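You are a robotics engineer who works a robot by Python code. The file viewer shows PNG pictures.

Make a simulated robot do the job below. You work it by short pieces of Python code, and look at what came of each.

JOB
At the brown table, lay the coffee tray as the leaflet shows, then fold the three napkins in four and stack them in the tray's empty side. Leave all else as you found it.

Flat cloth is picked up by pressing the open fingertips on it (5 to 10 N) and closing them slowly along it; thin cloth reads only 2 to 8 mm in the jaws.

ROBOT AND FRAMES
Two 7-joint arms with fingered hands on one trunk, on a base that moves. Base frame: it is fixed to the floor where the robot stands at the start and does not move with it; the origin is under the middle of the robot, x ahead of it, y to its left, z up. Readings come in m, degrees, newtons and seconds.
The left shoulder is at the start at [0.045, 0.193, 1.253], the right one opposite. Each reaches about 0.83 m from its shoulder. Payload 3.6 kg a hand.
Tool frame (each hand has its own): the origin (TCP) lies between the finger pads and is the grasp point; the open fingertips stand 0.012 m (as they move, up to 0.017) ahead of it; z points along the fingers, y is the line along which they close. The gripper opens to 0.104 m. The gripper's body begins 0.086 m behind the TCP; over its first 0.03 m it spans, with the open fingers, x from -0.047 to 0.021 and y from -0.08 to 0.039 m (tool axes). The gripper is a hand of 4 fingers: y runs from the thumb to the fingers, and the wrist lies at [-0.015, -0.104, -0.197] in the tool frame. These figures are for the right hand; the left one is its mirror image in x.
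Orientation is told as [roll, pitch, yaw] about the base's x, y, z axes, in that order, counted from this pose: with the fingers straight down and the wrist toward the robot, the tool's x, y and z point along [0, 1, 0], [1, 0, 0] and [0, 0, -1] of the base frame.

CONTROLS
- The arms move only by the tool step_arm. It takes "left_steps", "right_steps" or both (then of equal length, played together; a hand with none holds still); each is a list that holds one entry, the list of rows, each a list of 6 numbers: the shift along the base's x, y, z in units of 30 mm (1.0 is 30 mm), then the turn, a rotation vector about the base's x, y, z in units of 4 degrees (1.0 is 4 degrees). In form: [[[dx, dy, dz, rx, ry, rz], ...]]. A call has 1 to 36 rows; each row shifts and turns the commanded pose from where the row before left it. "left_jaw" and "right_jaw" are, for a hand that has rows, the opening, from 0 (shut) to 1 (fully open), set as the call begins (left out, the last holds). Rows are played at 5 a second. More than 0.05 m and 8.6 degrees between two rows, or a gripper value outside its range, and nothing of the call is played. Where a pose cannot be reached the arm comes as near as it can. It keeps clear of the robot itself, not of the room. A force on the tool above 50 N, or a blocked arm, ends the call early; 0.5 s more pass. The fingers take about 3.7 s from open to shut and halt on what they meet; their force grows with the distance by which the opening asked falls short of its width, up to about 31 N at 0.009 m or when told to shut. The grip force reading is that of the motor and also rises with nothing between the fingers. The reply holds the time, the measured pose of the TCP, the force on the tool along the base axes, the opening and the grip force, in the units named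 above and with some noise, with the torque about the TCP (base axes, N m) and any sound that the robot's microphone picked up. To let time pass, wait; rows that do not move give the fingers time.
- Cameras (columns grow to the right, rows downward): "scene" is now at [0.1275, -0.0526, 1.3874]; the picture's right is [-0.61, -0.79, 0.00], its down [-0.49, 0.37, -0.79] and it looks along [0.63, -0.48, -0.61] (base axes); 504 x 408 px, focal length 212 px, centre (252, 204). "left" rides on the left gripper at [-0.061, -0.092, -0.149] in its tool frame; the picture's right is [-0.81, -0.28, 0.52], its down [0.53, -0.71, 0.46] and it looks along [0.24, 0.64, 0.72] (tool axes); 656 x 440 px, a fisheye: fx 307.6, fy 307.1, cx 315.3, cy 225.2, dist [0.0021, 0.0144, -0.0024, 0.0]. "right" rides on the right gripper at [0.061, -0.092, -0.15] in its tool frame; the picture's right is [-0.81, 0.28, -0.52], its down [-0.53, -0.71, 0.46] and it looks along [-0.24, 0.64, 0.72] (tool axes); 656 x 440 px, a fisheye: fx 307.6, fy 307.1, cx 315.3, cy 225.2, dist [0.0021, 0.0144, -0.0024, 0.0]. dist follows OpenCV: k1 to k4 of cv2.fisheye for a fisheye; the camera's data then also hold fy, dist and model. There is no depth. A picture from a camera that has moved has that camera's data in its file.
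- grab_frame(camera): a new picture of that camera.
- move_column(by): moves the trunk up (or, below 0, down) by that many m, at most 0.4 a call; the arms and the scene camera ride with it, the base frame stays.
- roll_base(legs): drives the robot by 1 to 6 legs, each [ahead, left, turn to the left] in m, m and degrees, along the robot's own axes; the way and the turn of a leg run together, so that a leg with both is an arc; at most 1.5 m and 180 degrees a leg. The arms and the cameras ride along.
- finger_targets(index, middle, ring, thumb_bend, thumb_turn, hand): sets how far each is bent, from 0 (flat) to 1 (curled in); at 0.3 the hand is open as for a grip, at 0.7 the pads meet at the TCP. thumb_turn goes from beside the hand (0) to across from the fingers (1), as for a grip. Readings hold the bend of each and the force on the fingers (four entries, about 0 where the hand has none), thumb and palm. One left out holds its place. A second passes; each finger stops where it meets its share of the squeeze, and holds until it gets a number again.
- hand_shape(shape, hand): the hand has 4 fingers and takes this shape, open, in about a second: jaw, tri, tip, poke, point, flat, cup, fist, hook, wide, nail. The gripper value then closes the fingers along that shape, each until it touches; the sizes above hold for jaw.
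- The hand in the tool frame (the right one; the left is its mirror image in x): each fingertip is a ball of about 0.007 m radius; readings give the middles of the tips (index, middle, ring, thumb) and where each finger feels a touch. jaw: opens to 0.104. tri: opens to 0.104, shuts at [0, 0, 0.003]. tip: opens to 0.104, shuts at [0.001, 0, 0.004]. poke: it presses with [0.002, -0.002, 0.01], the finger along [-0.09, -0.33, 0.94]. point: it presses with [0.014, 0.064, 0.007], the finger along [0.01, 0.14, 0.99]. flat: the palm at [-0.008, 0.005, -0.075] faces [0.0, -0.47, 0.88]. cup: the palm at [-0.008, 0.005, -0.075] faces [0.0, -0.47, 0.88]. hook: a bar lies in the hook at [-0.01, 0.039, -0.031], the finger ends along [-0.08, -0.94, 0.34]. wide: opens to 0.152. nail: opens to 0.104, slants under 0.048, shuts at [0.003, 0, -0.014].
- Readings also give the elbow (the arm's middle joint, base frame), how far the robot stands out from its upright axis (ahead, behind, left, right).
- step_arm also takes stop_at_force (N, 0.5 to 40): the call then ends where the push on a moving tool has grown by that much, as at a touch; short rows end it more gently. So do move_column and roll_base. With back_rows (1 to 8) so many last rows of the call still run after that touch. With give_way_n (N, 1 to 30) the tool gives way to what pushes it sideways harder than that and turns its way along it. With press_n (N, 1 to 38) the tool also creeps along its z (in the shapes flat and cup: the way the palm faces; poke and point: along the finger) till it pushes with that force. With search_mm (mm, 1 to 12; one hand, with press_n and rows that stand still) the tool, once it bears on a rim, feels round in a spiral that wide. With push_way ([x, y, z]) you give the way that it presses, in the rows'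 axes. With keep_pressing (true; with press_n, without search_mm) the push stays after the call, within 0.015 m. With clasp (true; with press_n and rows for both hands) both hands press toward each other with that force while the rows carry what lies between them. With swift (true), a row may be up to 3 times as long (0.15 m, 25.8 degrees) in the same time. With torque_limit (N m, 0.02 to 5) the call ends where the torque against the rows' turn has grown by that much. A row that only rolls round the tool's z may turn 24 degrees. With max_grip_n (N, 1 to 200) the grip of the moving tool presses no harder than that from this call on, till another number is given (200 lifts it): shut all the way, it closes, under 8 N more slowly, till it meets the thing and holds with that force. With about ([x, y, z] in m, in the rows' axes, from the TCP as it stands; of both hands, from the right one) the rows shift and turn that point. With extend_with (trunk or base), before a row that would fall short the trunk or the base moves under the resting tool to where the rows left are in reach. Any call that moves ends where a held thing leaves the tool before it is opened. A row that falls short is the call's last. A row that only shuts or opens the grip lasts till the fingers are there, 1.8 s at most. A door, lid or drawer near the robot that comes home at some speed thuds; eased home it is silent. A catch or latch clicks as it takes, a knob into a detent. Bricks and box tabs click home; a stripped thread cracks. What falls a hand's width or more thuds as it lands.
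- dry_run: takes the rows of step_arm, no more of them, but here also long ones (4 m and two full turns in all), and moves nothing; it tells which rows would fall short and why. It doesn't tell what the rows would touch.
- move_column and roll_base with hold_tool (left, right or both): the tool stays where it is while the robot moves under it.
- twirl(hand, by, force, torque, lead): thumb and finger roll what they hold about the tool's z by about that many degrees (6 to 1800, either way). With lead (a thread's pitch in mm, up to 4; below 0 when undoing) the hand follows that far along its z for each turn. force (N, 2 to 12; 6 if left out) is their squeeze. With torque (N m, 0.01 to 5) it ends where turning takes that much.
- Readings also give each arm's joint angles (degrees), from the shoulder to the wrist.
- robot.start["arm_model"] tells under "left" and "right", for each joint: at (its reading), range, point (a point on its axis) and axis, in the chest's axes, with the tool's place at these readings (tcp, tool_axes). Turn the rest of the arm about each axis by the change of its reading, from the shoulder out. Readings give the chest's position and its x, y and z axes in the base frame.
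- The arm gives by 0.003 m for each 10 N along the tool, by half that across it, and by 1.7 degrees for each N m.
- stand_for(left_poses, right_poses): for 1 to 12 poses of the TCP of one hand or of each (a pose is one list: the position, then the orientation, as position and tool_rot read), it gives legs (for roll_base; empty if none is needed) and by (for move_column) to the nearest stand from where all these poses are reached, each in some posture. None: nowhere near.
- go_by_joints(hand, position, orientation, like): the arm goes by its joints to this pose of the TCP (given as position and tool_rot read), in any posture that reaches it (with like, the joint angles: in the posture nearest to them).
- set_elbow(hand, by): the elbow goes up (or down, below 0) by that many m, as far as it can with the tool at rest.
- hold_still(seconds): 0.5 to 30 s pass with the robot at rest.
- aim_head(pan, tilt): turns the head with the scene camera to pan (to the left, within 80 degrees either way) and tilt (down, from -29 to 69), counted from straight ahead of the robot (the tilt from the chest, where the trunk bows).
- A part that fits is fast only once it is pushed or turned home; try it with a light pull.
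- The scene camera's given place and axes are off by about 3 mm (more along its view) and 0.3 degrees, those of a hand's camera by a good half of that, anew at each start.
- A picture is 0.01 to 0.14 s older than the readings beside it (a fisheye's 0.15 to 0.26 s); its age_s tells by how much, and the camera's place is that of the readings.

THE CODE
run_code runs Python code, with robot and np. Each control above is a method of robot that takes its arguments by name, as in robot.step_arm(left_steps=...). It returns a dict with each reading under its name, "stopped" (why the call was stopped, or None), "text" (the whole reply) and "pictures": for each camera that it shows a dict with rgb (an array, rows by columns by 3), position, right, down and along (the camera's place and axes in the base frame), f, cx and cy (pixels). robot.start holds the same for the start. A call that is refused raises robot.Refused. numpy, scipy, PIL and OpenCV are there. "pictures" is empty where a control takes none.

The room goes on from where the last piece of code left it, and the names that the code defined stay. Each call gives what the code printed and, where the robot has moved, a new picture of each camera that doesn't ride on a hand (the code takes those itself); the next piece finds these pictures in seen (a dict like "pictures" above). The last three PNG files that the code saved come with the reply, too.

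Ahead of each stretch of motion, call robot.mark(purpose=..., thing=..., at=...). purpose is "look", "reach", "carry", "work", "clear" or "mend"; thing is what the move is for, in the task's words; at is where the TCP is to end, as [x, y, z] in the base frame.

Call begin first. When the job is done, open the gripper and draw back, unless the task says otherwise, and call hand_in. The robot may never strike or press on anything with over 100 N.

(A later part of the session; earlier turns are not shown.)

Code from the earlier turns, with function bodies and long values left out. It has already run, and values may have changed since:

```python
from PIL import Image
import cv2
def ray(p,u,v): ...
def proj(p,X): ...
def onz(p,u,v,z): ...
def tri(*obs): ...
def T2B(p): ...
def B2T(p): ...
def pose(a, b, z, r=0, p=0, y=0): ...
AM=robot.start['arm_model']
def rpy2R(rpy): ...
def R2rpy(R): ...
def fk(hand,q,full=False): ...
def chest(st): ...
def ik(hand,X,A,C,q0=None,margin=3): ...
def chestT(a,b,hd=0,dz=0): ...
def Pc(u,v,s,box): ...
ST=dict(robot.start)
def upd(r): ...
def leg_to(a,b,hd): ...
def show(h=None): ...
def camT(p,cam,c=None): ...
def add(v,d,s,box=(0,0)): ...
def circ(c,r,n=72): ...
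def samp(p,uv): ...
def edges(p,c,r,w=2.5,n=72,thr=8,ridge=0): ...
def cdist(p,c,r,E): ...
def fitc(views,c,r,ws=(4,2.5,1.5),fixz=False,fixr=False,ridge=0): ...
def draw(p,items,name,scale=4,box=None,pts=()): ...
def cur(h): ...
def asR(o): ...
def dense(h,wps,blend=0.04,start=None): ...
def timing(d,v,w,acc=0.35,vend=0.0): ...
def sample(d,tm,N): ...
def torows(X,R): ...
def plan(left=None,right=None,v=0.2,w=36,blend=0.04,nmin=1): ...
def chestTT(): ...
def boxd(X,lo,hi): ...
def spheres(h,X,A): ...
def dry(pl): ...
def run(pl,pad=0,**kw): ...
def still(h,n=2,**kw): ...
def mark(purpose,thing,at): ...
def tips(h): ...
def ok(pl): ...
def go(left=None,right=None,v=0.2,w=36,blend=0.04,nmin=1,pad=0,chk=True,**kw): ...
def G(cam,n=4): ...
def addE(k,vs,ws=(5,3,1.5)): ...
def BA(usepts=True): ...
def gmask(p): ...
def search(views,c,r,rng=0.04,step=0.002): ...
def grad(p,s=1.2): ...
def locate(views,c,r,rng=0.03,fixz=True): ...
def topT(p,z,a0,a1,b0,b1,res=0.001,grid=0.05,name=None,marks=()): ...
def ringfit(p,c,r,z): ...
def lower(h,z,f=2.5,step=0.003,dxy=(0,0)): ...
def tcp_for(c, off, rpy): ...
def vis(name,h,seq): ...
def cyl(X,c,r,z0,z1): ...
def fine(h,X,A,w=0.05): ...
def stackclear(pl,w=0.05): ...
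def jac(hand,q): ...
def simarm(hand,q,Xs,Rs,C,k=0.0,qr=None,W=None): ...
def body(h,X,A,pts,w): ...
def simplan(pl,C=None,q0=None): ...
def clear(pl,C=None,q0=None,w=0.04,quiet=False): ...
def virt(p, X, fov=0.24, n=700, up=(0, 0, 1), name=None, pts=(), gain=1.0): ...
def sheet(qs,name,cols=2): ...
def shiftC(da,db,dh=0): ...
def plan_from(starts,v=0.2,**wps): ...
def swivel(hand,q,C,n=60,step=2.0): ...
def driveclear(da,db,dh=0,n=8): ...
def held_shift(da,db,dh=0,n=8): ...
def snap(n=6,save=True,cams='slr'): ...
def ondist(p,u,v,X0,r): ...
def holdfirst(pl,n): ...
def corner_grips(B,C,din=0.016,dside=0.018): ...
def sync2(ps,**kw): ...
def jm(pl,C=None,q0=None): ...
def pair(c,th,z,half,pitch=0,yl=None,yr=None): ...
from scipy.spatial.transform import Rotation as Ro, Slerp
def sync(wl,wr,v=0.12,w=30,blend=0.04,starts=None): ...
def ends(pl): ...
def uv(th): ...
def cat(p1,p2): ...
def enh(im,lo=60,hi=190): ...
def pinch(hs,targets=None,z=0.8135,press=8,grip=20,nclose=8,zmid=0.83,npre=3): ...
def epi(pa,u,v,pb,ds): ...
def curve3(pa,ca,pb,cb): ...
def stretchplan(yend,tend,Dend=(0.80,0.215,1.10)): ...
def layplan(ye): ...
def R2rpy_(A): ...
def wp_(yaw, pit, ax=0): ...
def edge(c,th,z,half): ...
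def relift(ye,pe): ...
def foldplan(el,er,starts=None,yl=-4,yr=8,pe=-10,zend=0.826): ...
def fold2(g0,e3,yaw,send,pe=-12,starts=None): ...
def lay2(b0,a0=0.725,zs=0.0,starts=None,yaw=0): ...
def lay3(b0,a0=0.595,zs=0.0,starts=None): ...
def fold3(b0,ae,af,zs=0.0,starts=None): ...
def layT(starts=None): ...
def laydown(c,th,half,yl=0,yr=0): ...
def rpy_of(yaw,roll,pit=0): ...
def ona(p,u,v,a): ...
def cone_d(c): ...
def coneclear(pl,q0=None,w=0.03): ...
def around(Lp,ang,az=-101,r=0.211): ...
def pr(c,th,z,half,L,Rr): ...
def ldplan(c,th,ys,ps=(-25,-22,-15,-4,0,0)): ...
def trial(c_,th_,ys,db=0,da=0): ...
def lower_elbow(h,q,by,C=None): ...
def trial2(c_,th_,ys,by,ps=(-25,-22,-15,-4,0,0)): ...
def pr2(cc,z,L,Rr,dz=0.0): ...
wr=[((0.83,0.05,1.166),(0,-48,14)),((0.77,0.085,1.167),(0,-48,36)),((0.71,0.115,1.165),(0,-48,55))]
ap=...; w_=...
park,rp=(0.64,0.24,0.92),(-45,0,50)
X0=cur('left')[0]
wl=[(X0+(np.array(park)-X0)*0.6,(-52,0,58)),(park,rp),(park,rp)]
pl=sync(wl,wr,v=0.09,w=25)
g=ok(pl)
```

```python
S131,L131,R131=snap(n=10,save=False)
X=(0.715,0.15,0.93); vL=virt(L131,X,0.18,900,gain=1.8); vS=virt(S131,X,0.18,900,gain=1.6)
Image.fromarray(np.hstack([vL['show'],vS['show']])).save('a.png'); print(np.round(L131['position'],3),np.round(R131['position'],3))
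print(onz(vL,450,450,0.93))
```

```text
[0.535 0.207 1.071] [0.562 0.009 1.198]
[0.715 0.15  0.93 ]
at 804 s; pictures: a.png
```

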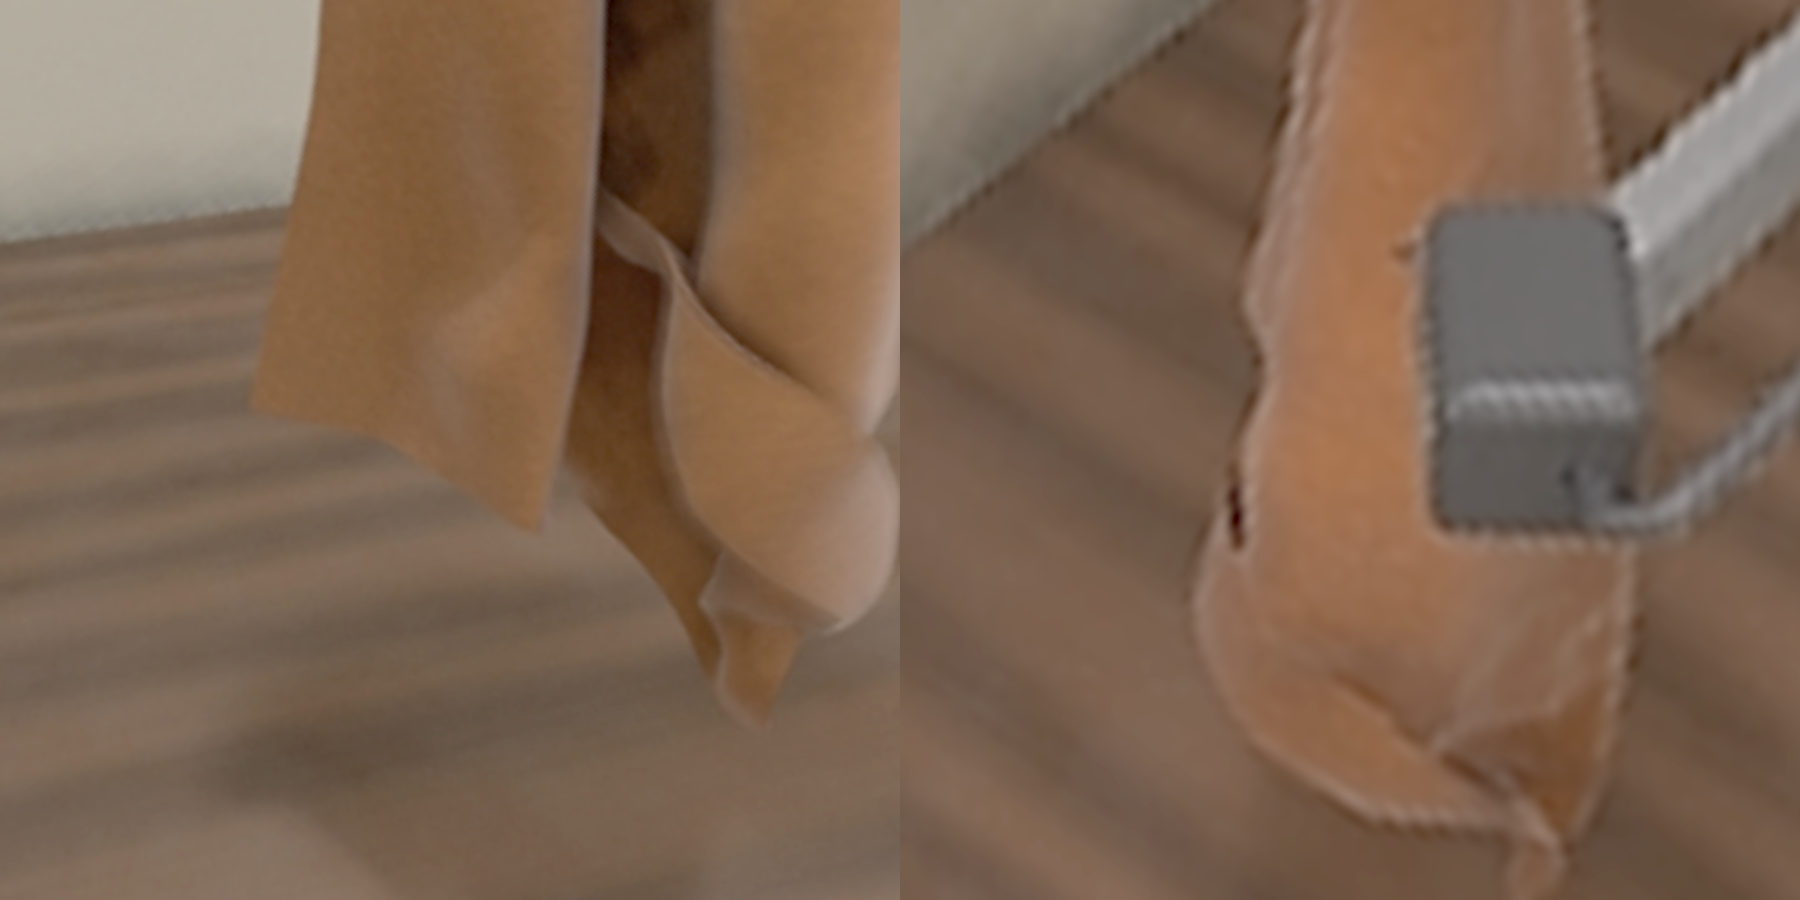

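```python
import inspect
show('left'); show('right')
```

```text
left T [0.6406 0.2403 0.92  ] [-44.8   0.   49.9] w 0.0281 gf 0.1 F [ 0.1 -0.3  0. ] ff [0.0, 0.0, 0.1, 0.0, 0.0, 0.0] el [0.17  0.264 1.029] q [-18.3, 30.9, 22.7, 131.1, 24.2, -44.4, 75.6]
base [ 0.261  -0.0961] -0.1 chest [ 0.2892 -0.0985  1.2608] t 798.5 stop None
right T [0.7107 0.1154 1.1647] [  0.1 -47.9  54.9] w 0.0 gf 16.5 F [ 0.2 -0.2 -0.1] ff [0.1, 0.0, 0.0, 0.0, 0.0, 0.0] el [ 0.606 -0.357  1.181] q [94.3, 17.6, -82.4, 116.5, 5.6, -44.4, 71.8]
base [ 0.261  -0.0961] -0.1 chest [ 0.2892 -0.0985  1.2608] t 798.5 stop None
at 804 s; pictures: none, as the robot has not moved
```

```python
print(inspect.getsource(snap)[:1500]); 
S132,L132,R132=snap(132,save=False)
vL=virt(L132,(0.715,0.15,0.98),0.36,900); vS=virt(S132,(0.715,0.15,0.98),0.36,900)
Image.fromarray(np.hstack([vL['show'],vS['show']])).save('a.png')
Image.fromarray(L132['rgb']).resize((1312,880)).save('b.png')
Image.fromarray(S132['rgb']).resize((1260,1020)).save('c.png')
print(S132['position'],L132['position'],R132['position'])
```

```text
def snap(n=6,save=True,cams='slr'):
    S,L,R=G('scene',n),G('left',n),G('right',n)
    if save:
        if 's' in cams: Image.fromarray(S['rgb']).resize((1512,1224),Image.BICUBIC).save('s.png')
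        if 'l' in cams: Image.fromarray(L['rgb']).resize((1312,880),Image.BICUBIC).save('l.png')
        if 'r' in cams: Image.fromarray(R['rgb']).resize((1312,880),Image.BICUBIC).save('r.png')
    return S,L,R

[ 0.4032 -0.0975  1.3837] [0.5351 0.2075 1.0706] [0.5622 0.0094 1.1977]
at 829 s; pictures: a.png, b.png, c.png
```

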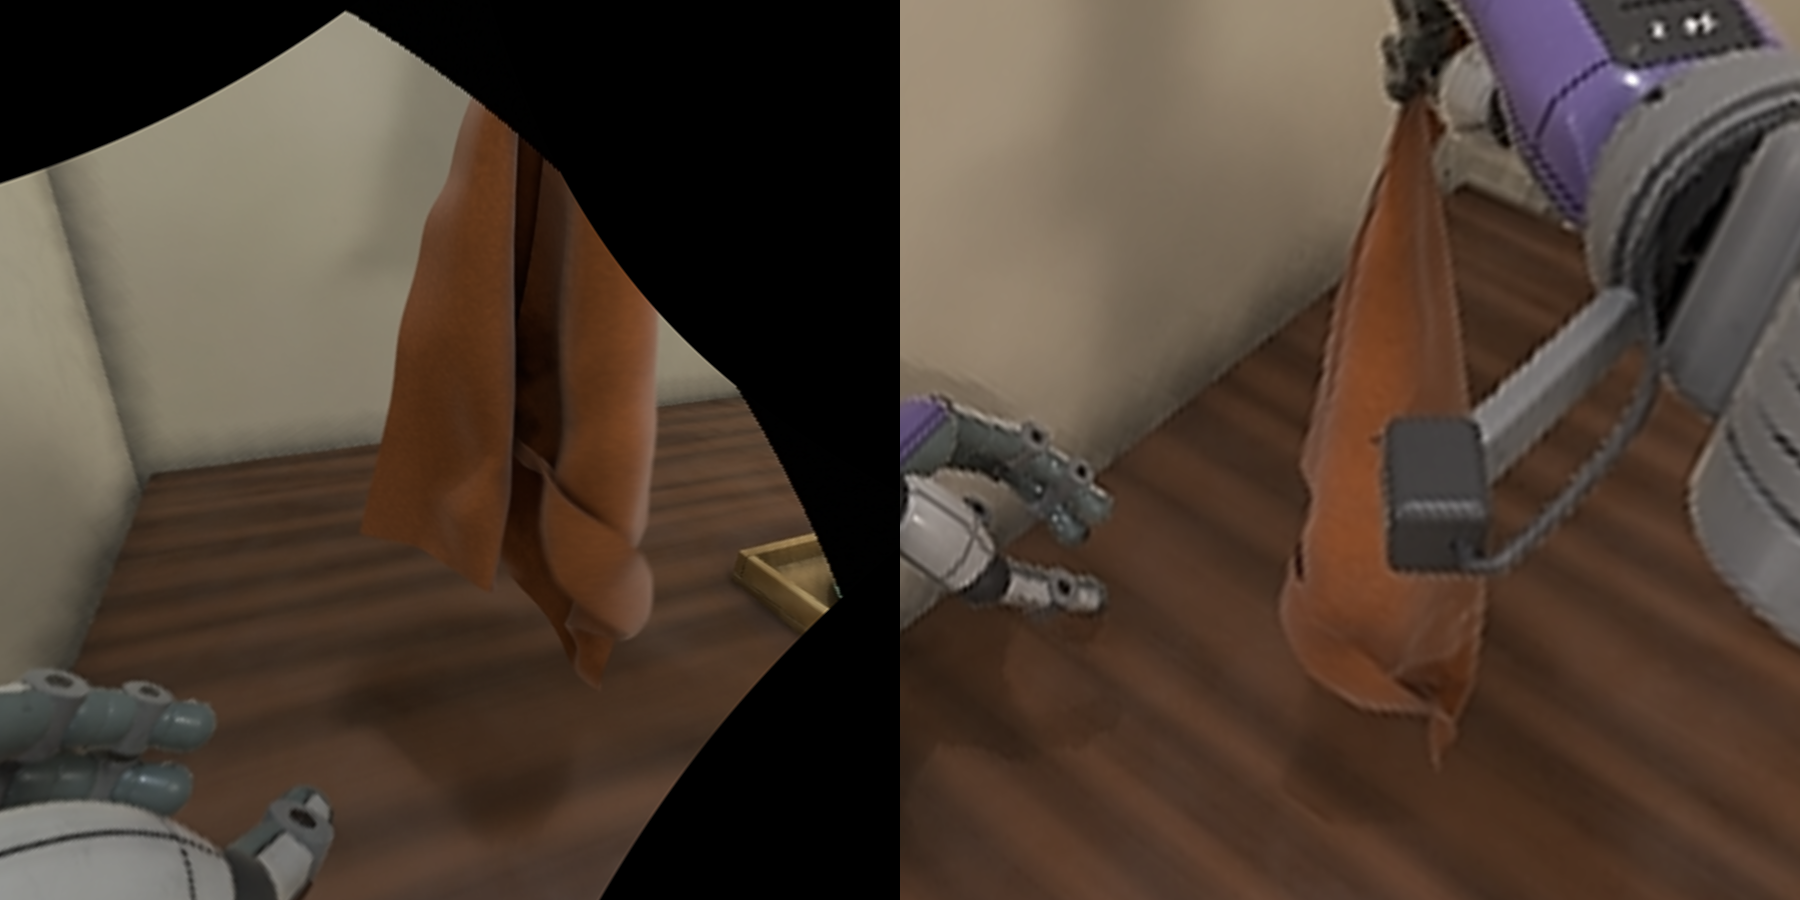

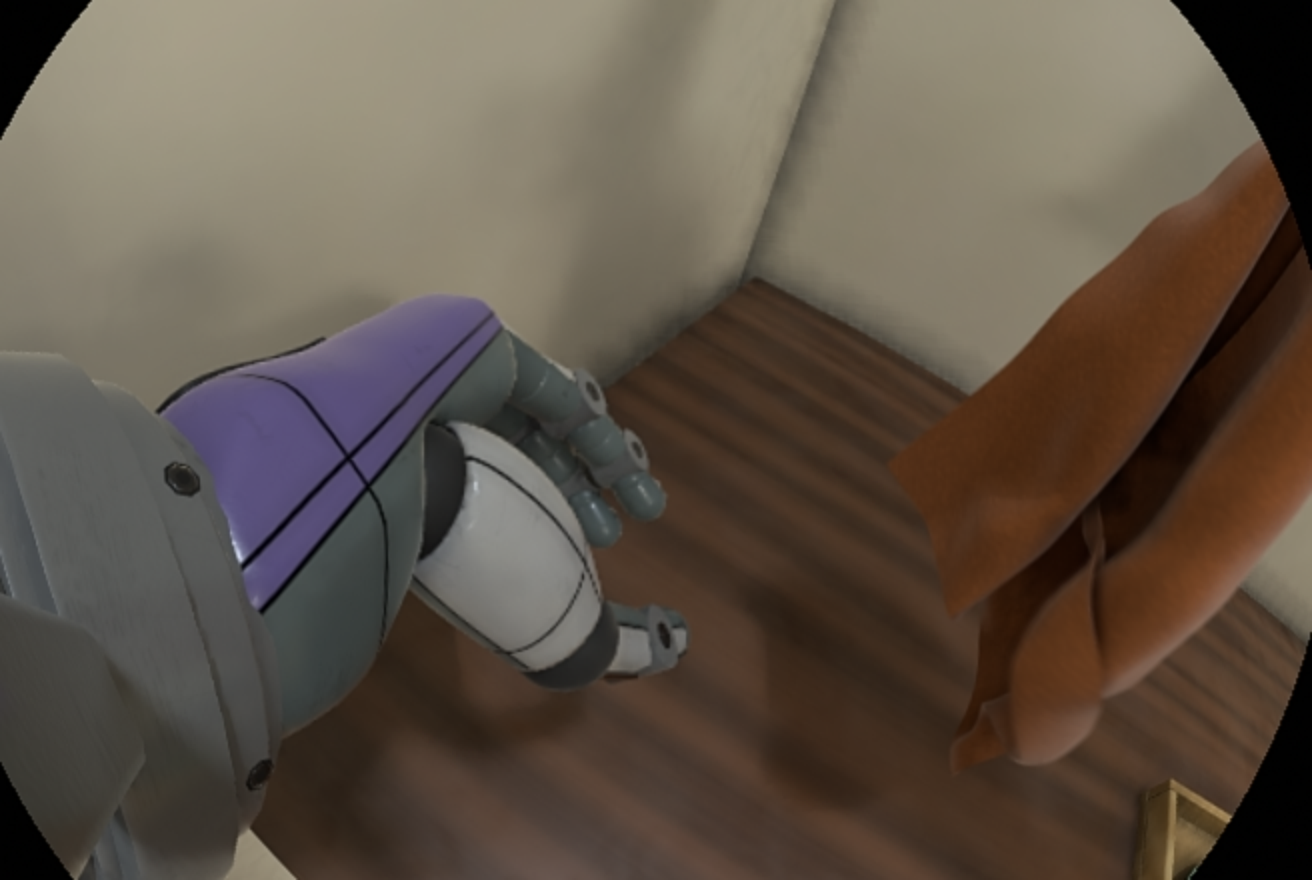

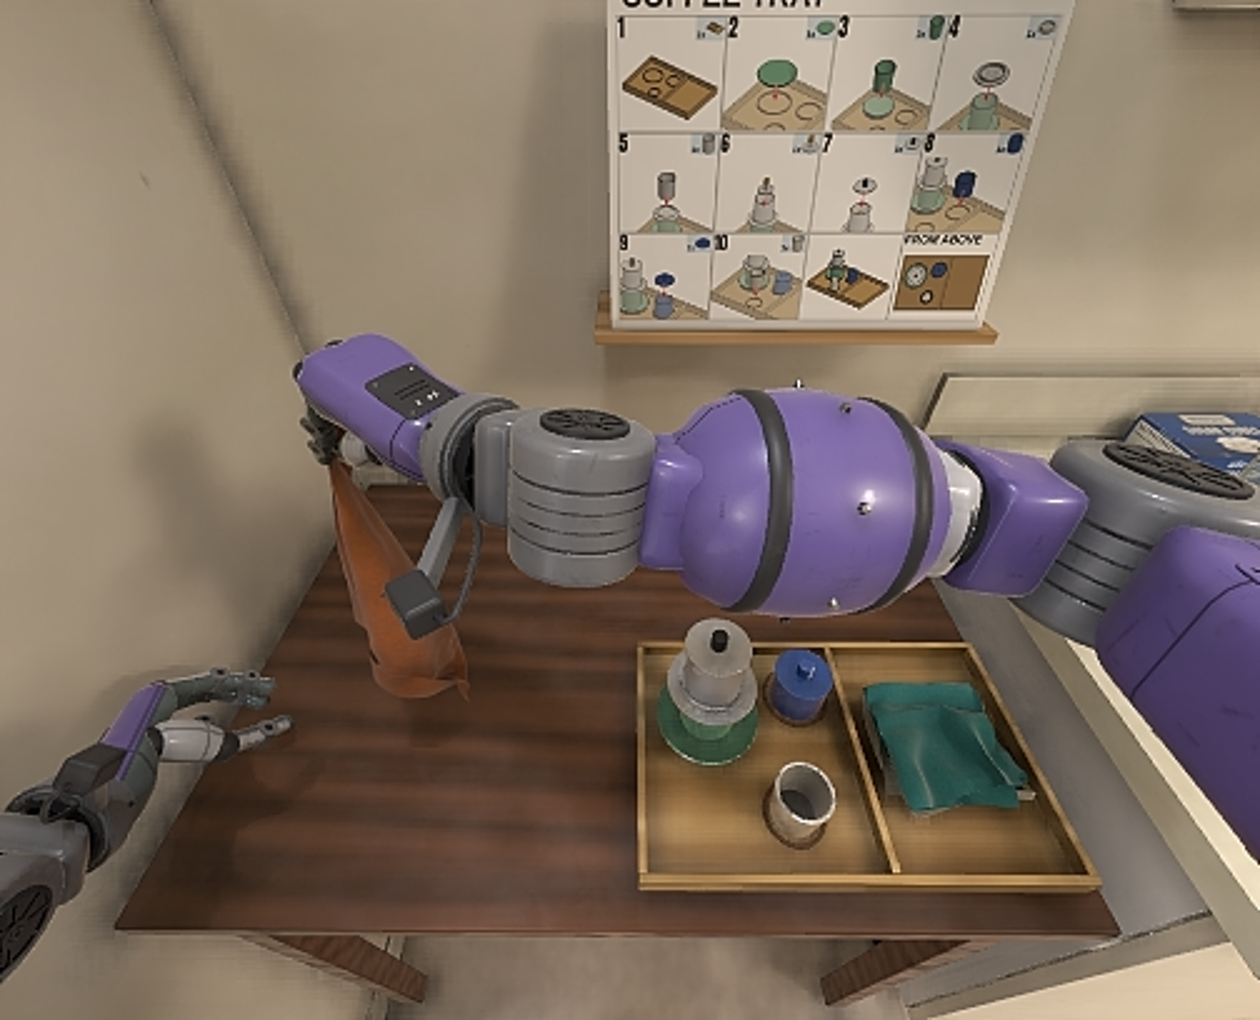

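```python
vL=virt(L132,(0.73,0.15,0.95),0.2,900,gain=1.4); vS=virt(S132,(0.72,0.15,0.95),0.2,900,gain=1.4); vR=virt(R132,(0.72,0.15,1.05),0.36,900,gain=1.4)
Image.fromarray(np.hstack([vL['show'],vS['show']])).save('a.png')
Image.fromarray(np.hstack([vR['show'],np.array(Image.fromarray(R132['rgb']).resize((1342,900)))[:,442:]])).save('b.png')
```

```text
at 829 s; pictures: a.png, b.png
```

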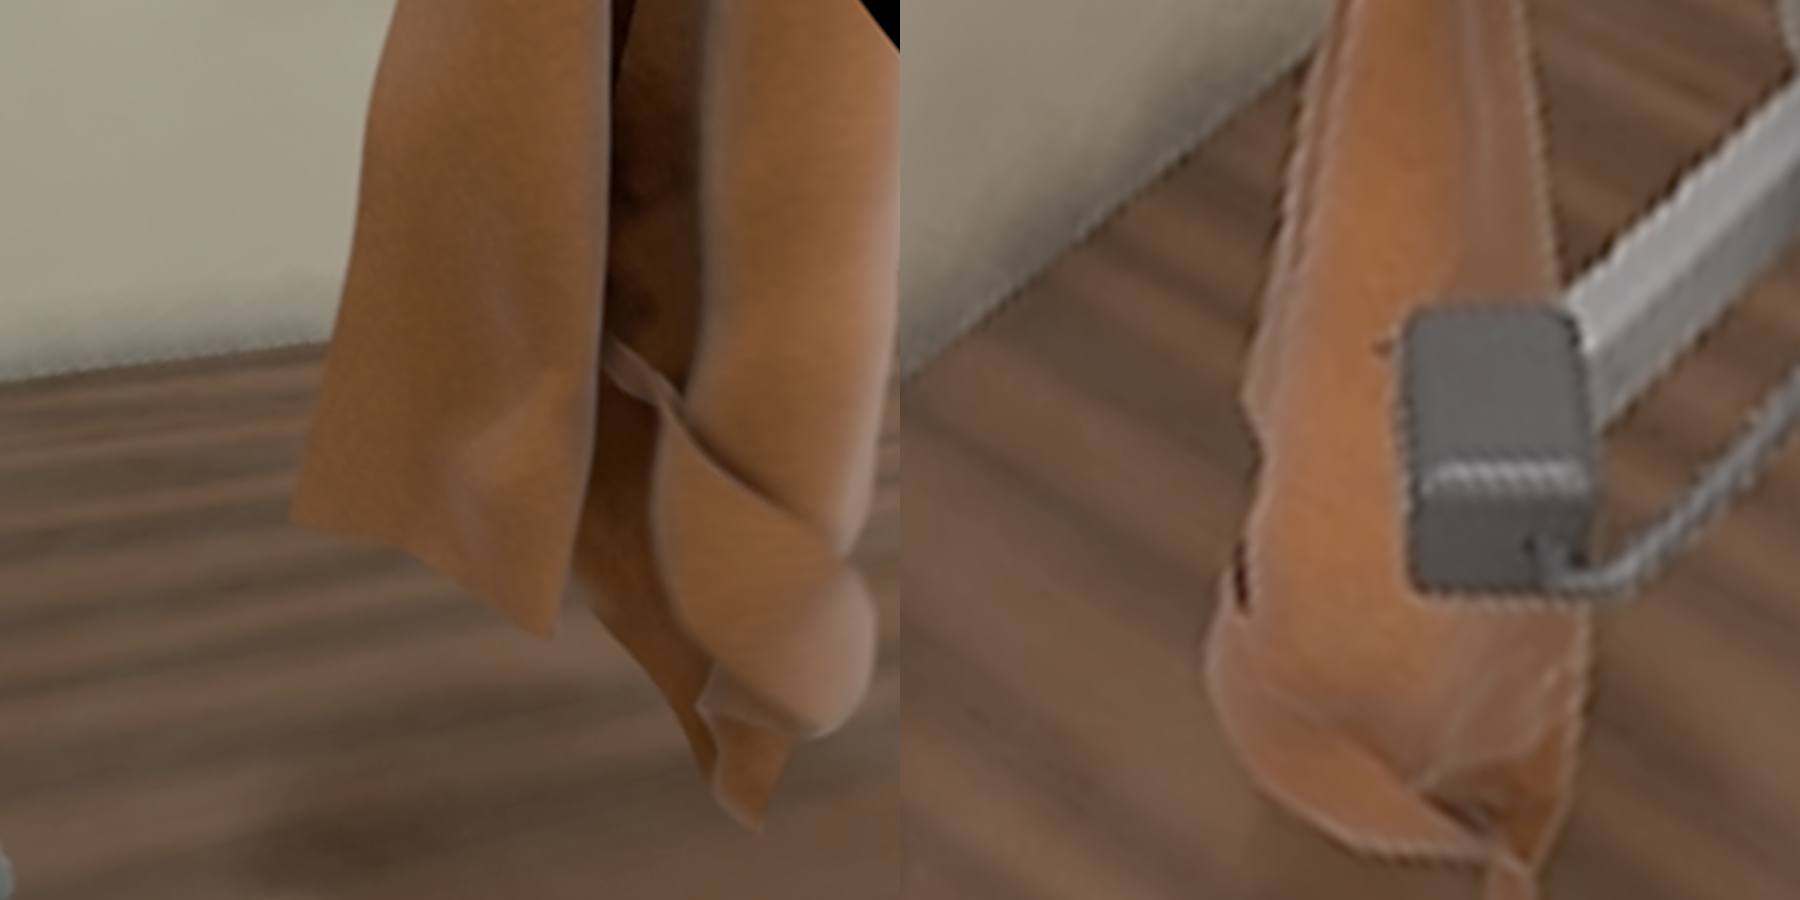

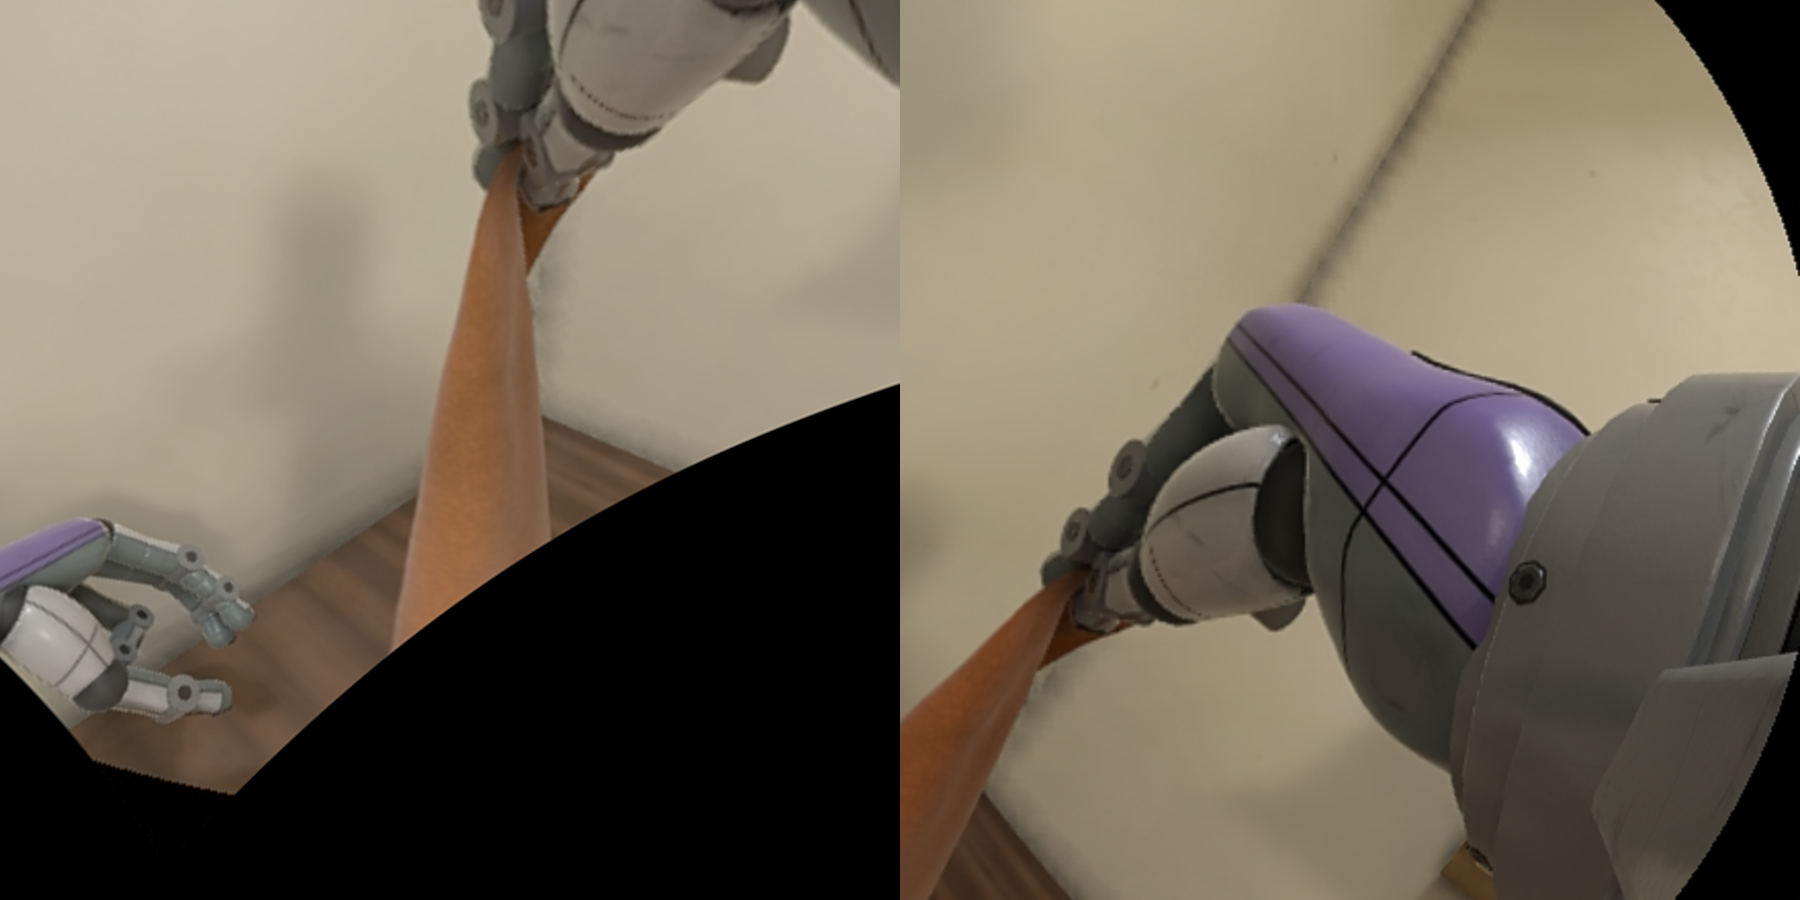

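```python
sil=[(430,0),(400,100),(370,260),(345,385),(362,440),(350,510),(330,570),(305,670)]
print(tri((vL,760,830),(vS,610,900)))
out=curve3(vL,[(293,522),(552,637),(460,460),(598,400),(608,100),(340,300),(375,100),(575,580),(610,340)],vS,sil)
im=vS['show'].copy()
for k,(u,v) in enumerate([(293,522),(552,637),(460,460),(610,340),(575,580)]):
    o,d=ray(vL,u,v)
    for t in np.arange(0.15,0.36,0.01):
        X=o+d*t; p=proj(vS,X); cv2.circle(im,(int(p[0]),int(p[1])),2,[(255,255,0),(0,255,0),(0,255,255),(255,0,255),(255,255,255)][k],-1)
    print(k,[( (o+d*t).round(3).tolist(), round(float(np.linalg.norm(o+d*t-cur('right')[0])),3)) for t in (0.2,0.22,0.24,0.26,0.28)])
Image.fromarray(im).save('a.png')
```

```text
(array([0.6907, 0.0835, 0.8574]), [0.0063, 0.0063])
(293, 522) [347. 391.] [0.7276 0.1863 0.9394] [0.0001, 0.0001]
(552, 637) [321. 605.] [0.6723 0.1478 0.9431] [0.0, 0.0]
(460, 460) [361. 438.] [0.6986 0.1574 0.9671] [0.0001, 0.0001]
(598, 400) [357. 467.] [0.677  0.1401 0.9881] [0.0, 0.0]
(608, 100) [365. 283.] [0.6816 0.1403 1.0354] [0.0001, 0.0001]
(340, 300) [370. 260.] [0.7229 0.1741 0.9915] [0.0001, 0.0001]
(375, 100) [391. 147.] [0.7214 0.1662 1.0286] [0.0001, 0.0001]
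(575, 580) [328. 576.] [0.6715 0.1445 0.956 ] [0.0, 0.0]
(610, 340) [360. 433.] [0.6769 0.139  0.9989] [0.0, 0.0]
0 [([0.7, 0.189, 0.958], 0.219), ([0.716, 0.188, 0.947], 0.229), ([0.733, 0.186, 0.936], 0.24), ([0.749, 0.184, 0.925], 0.253), ([0.765, 0.182, 0.913], 0.266)]
1 [([0.675, 0.147, 0.941], 0.229), ([0.689, 0.141, 0.928], 0.239), ([0.703, 0.135, 0.915], 0.251), ([0.716, 0.128, 0.902], 0.263), ([0.73, 0.122, 0.889], 0.277)]
2 [([0.699, 0.157, 0.967], 0.203), ([0.715, 0.152, 0.957], 0.211), ([0.731, 0.147, 0.946], 0.222), ([0.748, 0.142, 0.936], 0.233), ([0.764, 0.137, 0.925], 0.246)]
3 [([0.699, 0.128, 0.988], 0.178), ([0.715, 0.12, 0.979], 0.185), ([0.732, 0.112, 0.971], 0.195), ([0.748, 0.105, 0.963], 0.206), ([0.765, 0.097, 0.955], 0.218)]
4 [([0.679, 0.141, 0.949], 0.219), ([0.694, 0.134, 0.937], 0.229), ([0.708, 0.127, 0.925], 0.24), ([0.723, 0.121, 0.913], 0.252), ([0.737, 0.114, 0.901], 0.265)]
at 829 s; pictures: a.png
```

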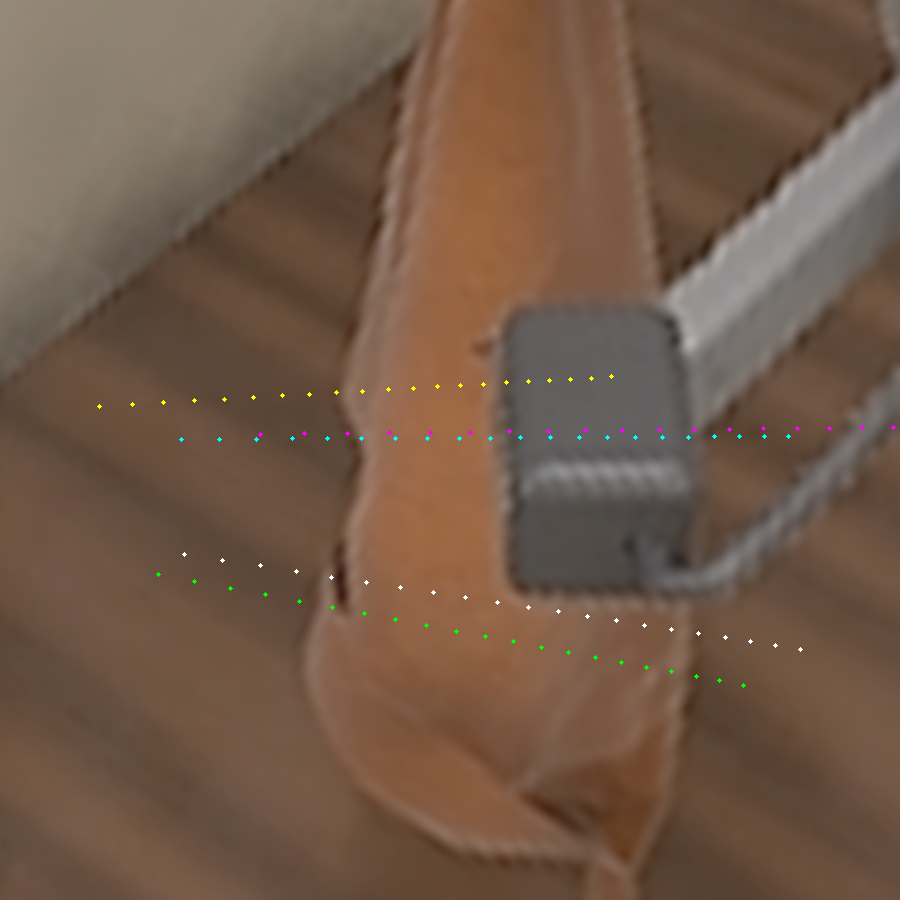

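```python
print(AM['right']['range'], AM['left']['range'])
D0=np.array([0.7276,0.1863,0.9394]); A0=cur('right')[0]
def rotD(An,dy):
    Rz=Ro.from_euler('z',dy,degrees=True).as_matrix(); return np.array(An)+Rz@(D0-A0)
for An,dy,ps,ro in [((0.72,0.085,1.165),45,22,-60),((0.72,0.085,1.165),57,28,-60),((0.70,0.085,1.165),65,30,-60),((0.74,0.07,1.165),50,20,-55)]:
    Dn=rotD(An,dy); fa=np.radians(53+dy); f=np.array([np.cos(fa),np.sin(fa),0])
    g=Dn-f*0.02+np.array([0,0,0.014]); pre=g+f*0.055
    print('---',An,dy,Dn.round(3),pre.round(3))
    pl=sync([(pre,(ro,0,ps)),(g,None)],[(An,(0,-48,55+dy)),(An,None)],v=0.08,w=25)
    clear(pl); ok(pl)
```

```text
[[-66.0, 170.0], [-23.0, 147.0], [-147.0, 147.0], [2.0, 144.0], [-164.0, 164.0], [-115.0, 115.0], [-172.0, 172.0]] [[-66.0, 170.0], [-23.0, 147.0], [-147.0, 147.0], [2.0, 144.0], [-164.0, 164.0], [-115.0, 115.0], [-172.0, 172.0]]
--- (0.72, 0.085, 1.165) 45 [0.682 0.147 0.94 ] [0.677 0.182 0.954]
left 14 rows; near: {'lwall': (-0.058, 9, 'fore')} jmargin 13 (j4 row 0) end el [0.25 0.35 1.08] q [ -8.  54.   4. 122.  58. -20.  60.]
right 14 rows; near: {} jmargin 28 (j4 row 0) end el [ 0.61 -0.36  1.28] q [ 116.   18. -108.   81.   19.   39.   74.]
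--- (0.72, 0.085, 1.165) 57 [0.67  0.138 0.94 ] [0.658 0.171 0.954]
left 17 rows; near: {'lwall': (-0.027, 13, 'fore')} jmargin 13 (j4 row 0) end el [0.22 0.31 1.04] q [-10.  43.   7. 128.  43. -28.  69.]
right 17 rows; near: {} jmargin 28 (j4 row 0) end el [ 0.62 -0.32  1.28] q [ 116.   10. -110.   64.   16.   60.   77.]
--- (0.7, 0.085, 1.165) 65 [0.643 0.13  0.94 ] [0.626 0.161 0.954]
left 18 rows; near: {'lwall': (-0.007, 14, 'fore')} jmargin 12 (j4 row 18) end el [0.19 0.29 1.04] q [-15.  38.  10. 132.  38. -29.  69.]
right 18 rows; near: {} jmargin 28 (j4 row 0) end el [ 0.62 -0.3   1.28] q [ 115.    6. -110.   60.   15.   69.   78.]
--- (0.74, 0.07, 1.165) 50 [0.697 0.129 0.94 ] [0.689 0.163 0.954]
left 15 rows; near: {'lwall': (-0.058, 11, 'fore')} jmargin 13 (j4 row 0) end el [0.28 0.34 1.06] q [  1.  53.  -2. 123.  50. -29.  65.]
right 15 rows; near: {} jmargin 28 (j4 row 0) end el [ 0.62 -0.34  1.28] q [ 116.   14. -110.   69.   18.   53.   76.]
at 833 s; pictures: scene
```

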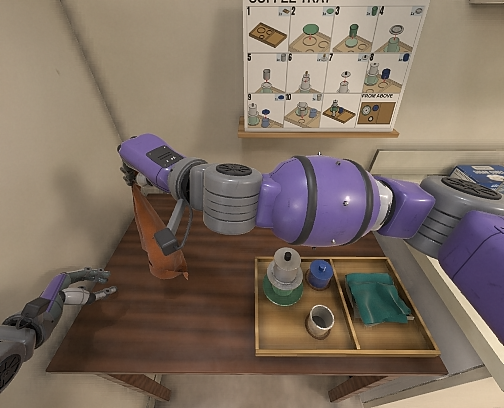

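```python
qL=ST['left_joint angles']
for by in (-0.015,-0.025,-0.035):
    q,el=lower_elbow('left',qL,by); print(by,q.round(),el.round(3))
q1,_=lower_elbow('left',qL,-0.02)
for An,dy,ps,ro in [((0.72,0.06,1.165),57,32,-55),((0.72,0.06,1.165),62,35,-55),((0.72,0.05,1.18),62,35,-60),((0.71,0.05,1.165),68,38,-60)]:
    Dn=rotD(An,dy); fa=np.radians(53+dy); f=np.array([np.cos(fa),np.sin(fa),0])
    g=Dn-f*0.02+np.array([0,0,0.014]); pre=g+f*0.055
    print('---',An,dy,Dn.round(3),pre.round(3))
    pl=sync([(pre,(ro,0,ps)),(g,None)],[(An,(0,-48,55+dy)),(An,None)],v=0.08,w=25)
    clear(pl); clear(pl,q0={'left':q1})
```

```text
-0.015 [-16.  26.  24. 131.  27. -47.  69.] [0.171 0.243 1.015]
-0.025 [-14.  23.  26. 131.  29. -48.  64.] [0.174 0.228 1.005]
-0.035 [-13.  20.  27. 131.  30. -50.  60.] [0.178 0.212 0.995]
--- (0.72, 0.06, 1.165) 57 [0.67  0.113 0.94 ] [0.658 0.146 0.954]
left 17 rows; near: {'lwall': (0.021, 12, 'fore')} jmargin 10 (j4 row 17) end el [0.22 0.26 1.  ] q [ -6.  32.   4. 134.  27. -42.  73.]
right 17 rows; near: {} jmargin 28 (j4 row 0) end el [ 0.62 -0.34  1.28] q [ 116.   14. -110.   68.   16.   60.   77.]
left 17 rows; near: {} jmargin 10 (j4 row 17) end el [0.22 0.23 0.99] q [ -5.  26.   7. 134.  31. -46.  64.]
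right 17 rows; near: {} jmargin 28 (j4 row 0) end el [ 0.62 -0.34  1.28] q [ 116.   14. -110.   68.   16.   60.   77.]
--- (0.72, 0.06, 1.165) 62 [0.665 0.108 0.94 ] [0.651 0.14  0.954]
left 18 rows; near: {} jmargin 8 (j4 row 17) end el [0.22 0.24 0.99] q [ -6.  28.   4. 136.  22. -45.  74.]
right 18 rows; near: {} jmargin 28 (j4 row 0) end el [ 0.62 -0.31  1.28] q [ 115.   10. -110.   60.   15.   69.   78.]
left 18 rows; near: {} jmargin 8 (j4 row 17) end el [0.21 0.21 0.98] q [ -5.  21.   7. 136.  26. -48.  65.]
right 18 rows; near: {} jmargin 28 (j4 row 0) end el [ 0.62 -0.31  1.28] q [ 115.   10. -110.   60.   15.   69.   78.]
--- (0.72, 0.05, 1.18) 62 [0.665 0.098 0.955] [0.651 0.13  0.969]
left 18 rows; near: {} jmargin 7 (j4 row 17) end el [0.21 0.23 0.99] q [ -7.  26.   5. 136.  24. -42.  74.]
right 18 rows; near: {} jmargin 28 (j4 row 0) end el [ 0.62 -0.32  1.29] q [ 117.   11. -111.   61.   16.   69.   79.]
left 18 rows; near: {} jmargin 7 (j4 row 17) end el [0.21 0.2  0.98] q [ -6.  20.   7. 136.  28. -45.  65.]
right 18 rows; near: {} jmargin 28 (j4 row 0) end el [ 0.62 -0.32  1.29] q [ 117.   11. -111.   61.   16.   69.   79.]
--- (0.71, 0.05, 1.165) 68 [0.651 0.092 0.94 ] [0.633 0.122 0.954]
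left 19 rows; near: {} jmargin 6 (j4 row 16) end el [0.19 0.2  0.98] q [-10.  20.   4. 137.  18. -40.  73.]
right 19 rows; near: {} jmargin 28 (j4 row 0) end el [ 0.62 -0.3   1.27] q [ 115.    8. -110.   55.   14.   77.   78.]
left 19 rows; near: {} jmargin 6 (j4 row 16) end el [0.19 0.17 0.98] q [-10.  14.   7. 137.  23. -42.  64.]
right 19 rows; near: {} jmargin 28 (j4 row 0) end el [ 0.62 -0.3   1.27] q [ 115.    8. -110.   55.   14.   77.   78.]
at 833 s; pictures: none, as the robot has not moved
```

```python
An,dy,ps,ro=(0.74,0.06,1.165),60,33,-55
Dn=rotD(An,dy); fa=np.radians(53+dy); f=np.array([np.cos(fa),np.sin(fa),0])
g=Dn-f*0.02+np.array([0,0,0.014]); pre=g+f*0.055
print(Dn,g,pre)
pl1=sync([(pre,(ro,0,ps)),(g,None)],[(An,(0,-48,55+dy)),(An,None)],v=0.08,w=25)
w_,m_,q=clear(pl1)
def endst(pl): return {h:(pl[h][0][-1],pl[h][1][-1].as_matrix()) for h in pl}
th=-18; n,e=uv(th); half=0.105
c0=np.array([0.60,0.135])
for Rr in [(-70,0,140),(-55,0,140),(-45,-15,140)]:
    print('=====',Rr)
    ch=c0+n*0.26
    pl2=sync([((0.74,0.14,1.02),(-35,-10,22)),((*(ch+e*half),1.085),(0,-25,-5))],[((0.77,0.0,1.13),(-35,-25,130)),((*(ch-e*half),1.085),Rr)],v=0.08,w=25,starts=endst(pl1))
    w_,m_,q2=clear(pl2,q0=q)
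    ps_=[pr2(c0+n*0.265,1.03,(0,-25,-5),Rr),pr2(c0+n*0.205,1.005,(0,-20,-5),Rr),pr2(c0+n*0.143,0.96,(0,-12,-3),Rr),pr2(c0+n*0.073,0.885,(0,-5,0),Rr),pr2(c0+n*0.0,0.84,(0,0,0),Rr)]
    pl3=sync2(ps_,starts=endst(pl2))
    w_,m_,q3=clear(pl3,q0=q2)
```

```text
[0.6871 0.1101 0.9397] [0.6949 0.0917 0.9537] [0.6734 0.1423 0.9537]
left 17 rows; near: {'lwall': (0.027, 12, 'fore')} jmargin 12 (j4 row 16) end el [0.24 0.26 0.99] q [ -1.  31.   2. 132.  25. -44.  74.]
right 17 rows; near: {} jmargin 28 (j4 row 0) end el [ 0.62 -0.3   1.27] q [ 114.    8. -111.   54.   15.   71.   78.]
===== (-70, 0, 140)
left 19 rows; near: {'lwall': (-0.018, 10, 'fore')} jmargin 12 (j4 row 3) end el [0.47 0.31 1.1 ] q [ 60.  47. -28. 106.  33. -62.  30.]
right 19 rows; near: {} jmargin 31 (j2 row 0) end el [ 0.58 -0.45  1.23] q [ 106.   36. -101.   86.  -11.   37.   11.]
left 18 rows; near: {'lwall': (-0.058, 15, 'fore')} jmargin 23 (j4 row 18) end el [0.3  0.39 1.15] q [  1.  73. -18. 121.  24. -43.  56.]
right 18 rows; near: {'set': (-0.027, 9, 'hand'), 'tray': (-0.024, 18, 'hand'), 'table': (0.005, 18, 'hand')} jmargin 40 (j4 row 16) end el [ 0.48 -0.43  1.04] q [ 58.  32. -97. 103. -22.   6. -19.]
===== (-55, 0, 140)
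left 19 rows; near: {'lwall': (-0.018, 10, 'fore')} jmargin 12 (j4 row 3) end el [0.47 0.31 1.1 ] q [ 60.  47. -28. 106.  33. -62.  30.]
right 19 rows; near: {} jmargin 31 (j2 row 0) end el [ 0.59 -0.42  1.29] q [ 118.   30. -112.   81.  -12.   42.   29.]
left 18 rows; near: {'lwall': (-0.058, 15, 'fore')} jmargin 23 (j4 row 18) end el [0.3  0.39 1.15] q [  1.  73. -18. 121.  24. -43.  56.]
right 18 rows; near: {'set': (-0.006, 11, 'hand'), 'tray': (0.021, 18, 'hand')} jmargin 29 (j3 row 18) end el [ 0.56 -0.4   1.11] q [  82.   25. -118.  108.  -25.   -5.   11.]
===== (-45, -15, 140)
left 19 rows; near: {'lwall': (-0.018, 10, 'fore')} jmargin 12 (j4 row 3) end el [0.47 0.31 1.1 ] q [ 60.  47. -28. 106.  33. -62.  30.]
right 19 rows; near: {} jmargin 31 (j2 row 0) end el [ 0.61 -0.39  1.27] q [ 115.   24. -112.   66.   -5.   59.   37.]
left 18 rows; near: {'lwall': (-0.058, 15, 'fore')} jmargin 23 (j4 row 18) end el [0.3  0.39 1.15] q [  1.  73. -18. 121.  24. -43.  56.]
right 18 rows; near: {'set': (-0.024, 15, 'hand'), 'tray': (0.023, 18, 'hand')} jmargin 32 (j3 row 18) end el [ 0.56 -0.4   1.11] q [  82.   25. -115.  100.  -13.   13.   15.]
at 833 s; pictures: none, as the robot has not moved
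```

```python
An,dy,ps,ro=(0.745,0.055,1.165),60,35,-55
Dn=rotD(An,dy); fa=np.radians(53+dy); f=np.array([np.cos(fa),np.sin(fa),0])
g=Dn-f*0.02+np.array([0,0,0.014]); pre=g+np.array([-0.035,0.058,0.008])
pl1=sync([(pre,(ro,0,ps))],[(An,(0,-48,55+dy))],v=0.08,w=20)
w_,m_,q=clear(pl1)
if ok(pl1) and w_>0.02:
    mark('reach','orange napkin, second corner',pre)
    run(pl1,pad=4); show('left'); show('right')
    S133,L133,R133=snap(133,save=False)
    vL=virt(L133,Dn+[0,-0.02,0.02],0.22,900,gain=1.3,pts=[Dn]); vS=virt(S133,Dn+[0,-0.02,0.02],0.22,900,gain=1.3,pts=[Dn])
    Image.fromarray(np.hstack([vL['show'],vS['show']])).save('a.png')
    Image.fromarray(L133['rgb']).resize((1312,880)).save('b.png')
```

```text
left 17 rows; near: {'lwall': (0.033, 17, 'fore')} jmargin 10 (j4 row 17) end el [0.2  0.29 1.03] q [-13.  37.  14. 134.  34. -38.  73.]
right 17 rows; near: {} jmargin 28 (j4 row 0) end el [ 0.62 -0.3   1.27] q [ 114.    8. -110.   52.   15.   72.   79.]
['left_mean force: [0.54, -0.11, -0.13]', 'right_mean force: [0.04, -0.14, -0.1]', "left joints allow a turn about the tool's z of: [320.0, -110.0]", "right joints allow a turn about the tool's z of: [110.0, -20.0]"]
left T [0.6646 0.145  0.9622] [-55.3   0.2  35.1] w 0.0281 gf 0.1 F [ 0.6  0.  -0.1] ff [0.0, 0.0, 0.1, 0.0, 0.0, 0.0] el [0.2   0.287 1.033] q [-13.3, 36.9, 13.8, 133.6, 33.8, -37.8, 73.5]
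base [ 0.261  -0.0961] -0.1 chest [ 0.2888 -0.0985  1.2616] t 840.8 stop None
right T [0.7445 0.0546 1.165 ] [ -0.1 -48.2 114.9] w 0.0 gf 16.3 F [0. 0. 0.] ff [0.0, 0.0, 0.0, 0.1, 0.0, 0.0] el [ 0.621 -0.307  1.27 ] q [113.3, 8.1, -109.1, 52.7, 13.8, 71.7, 79.1]
base [ 0.261  -0.0961] -0.1 chest [ 0.2888 -0.0985  1.2616] t 840.8 stop None
at 863 s; pictures: scene, a.png, b.png
```

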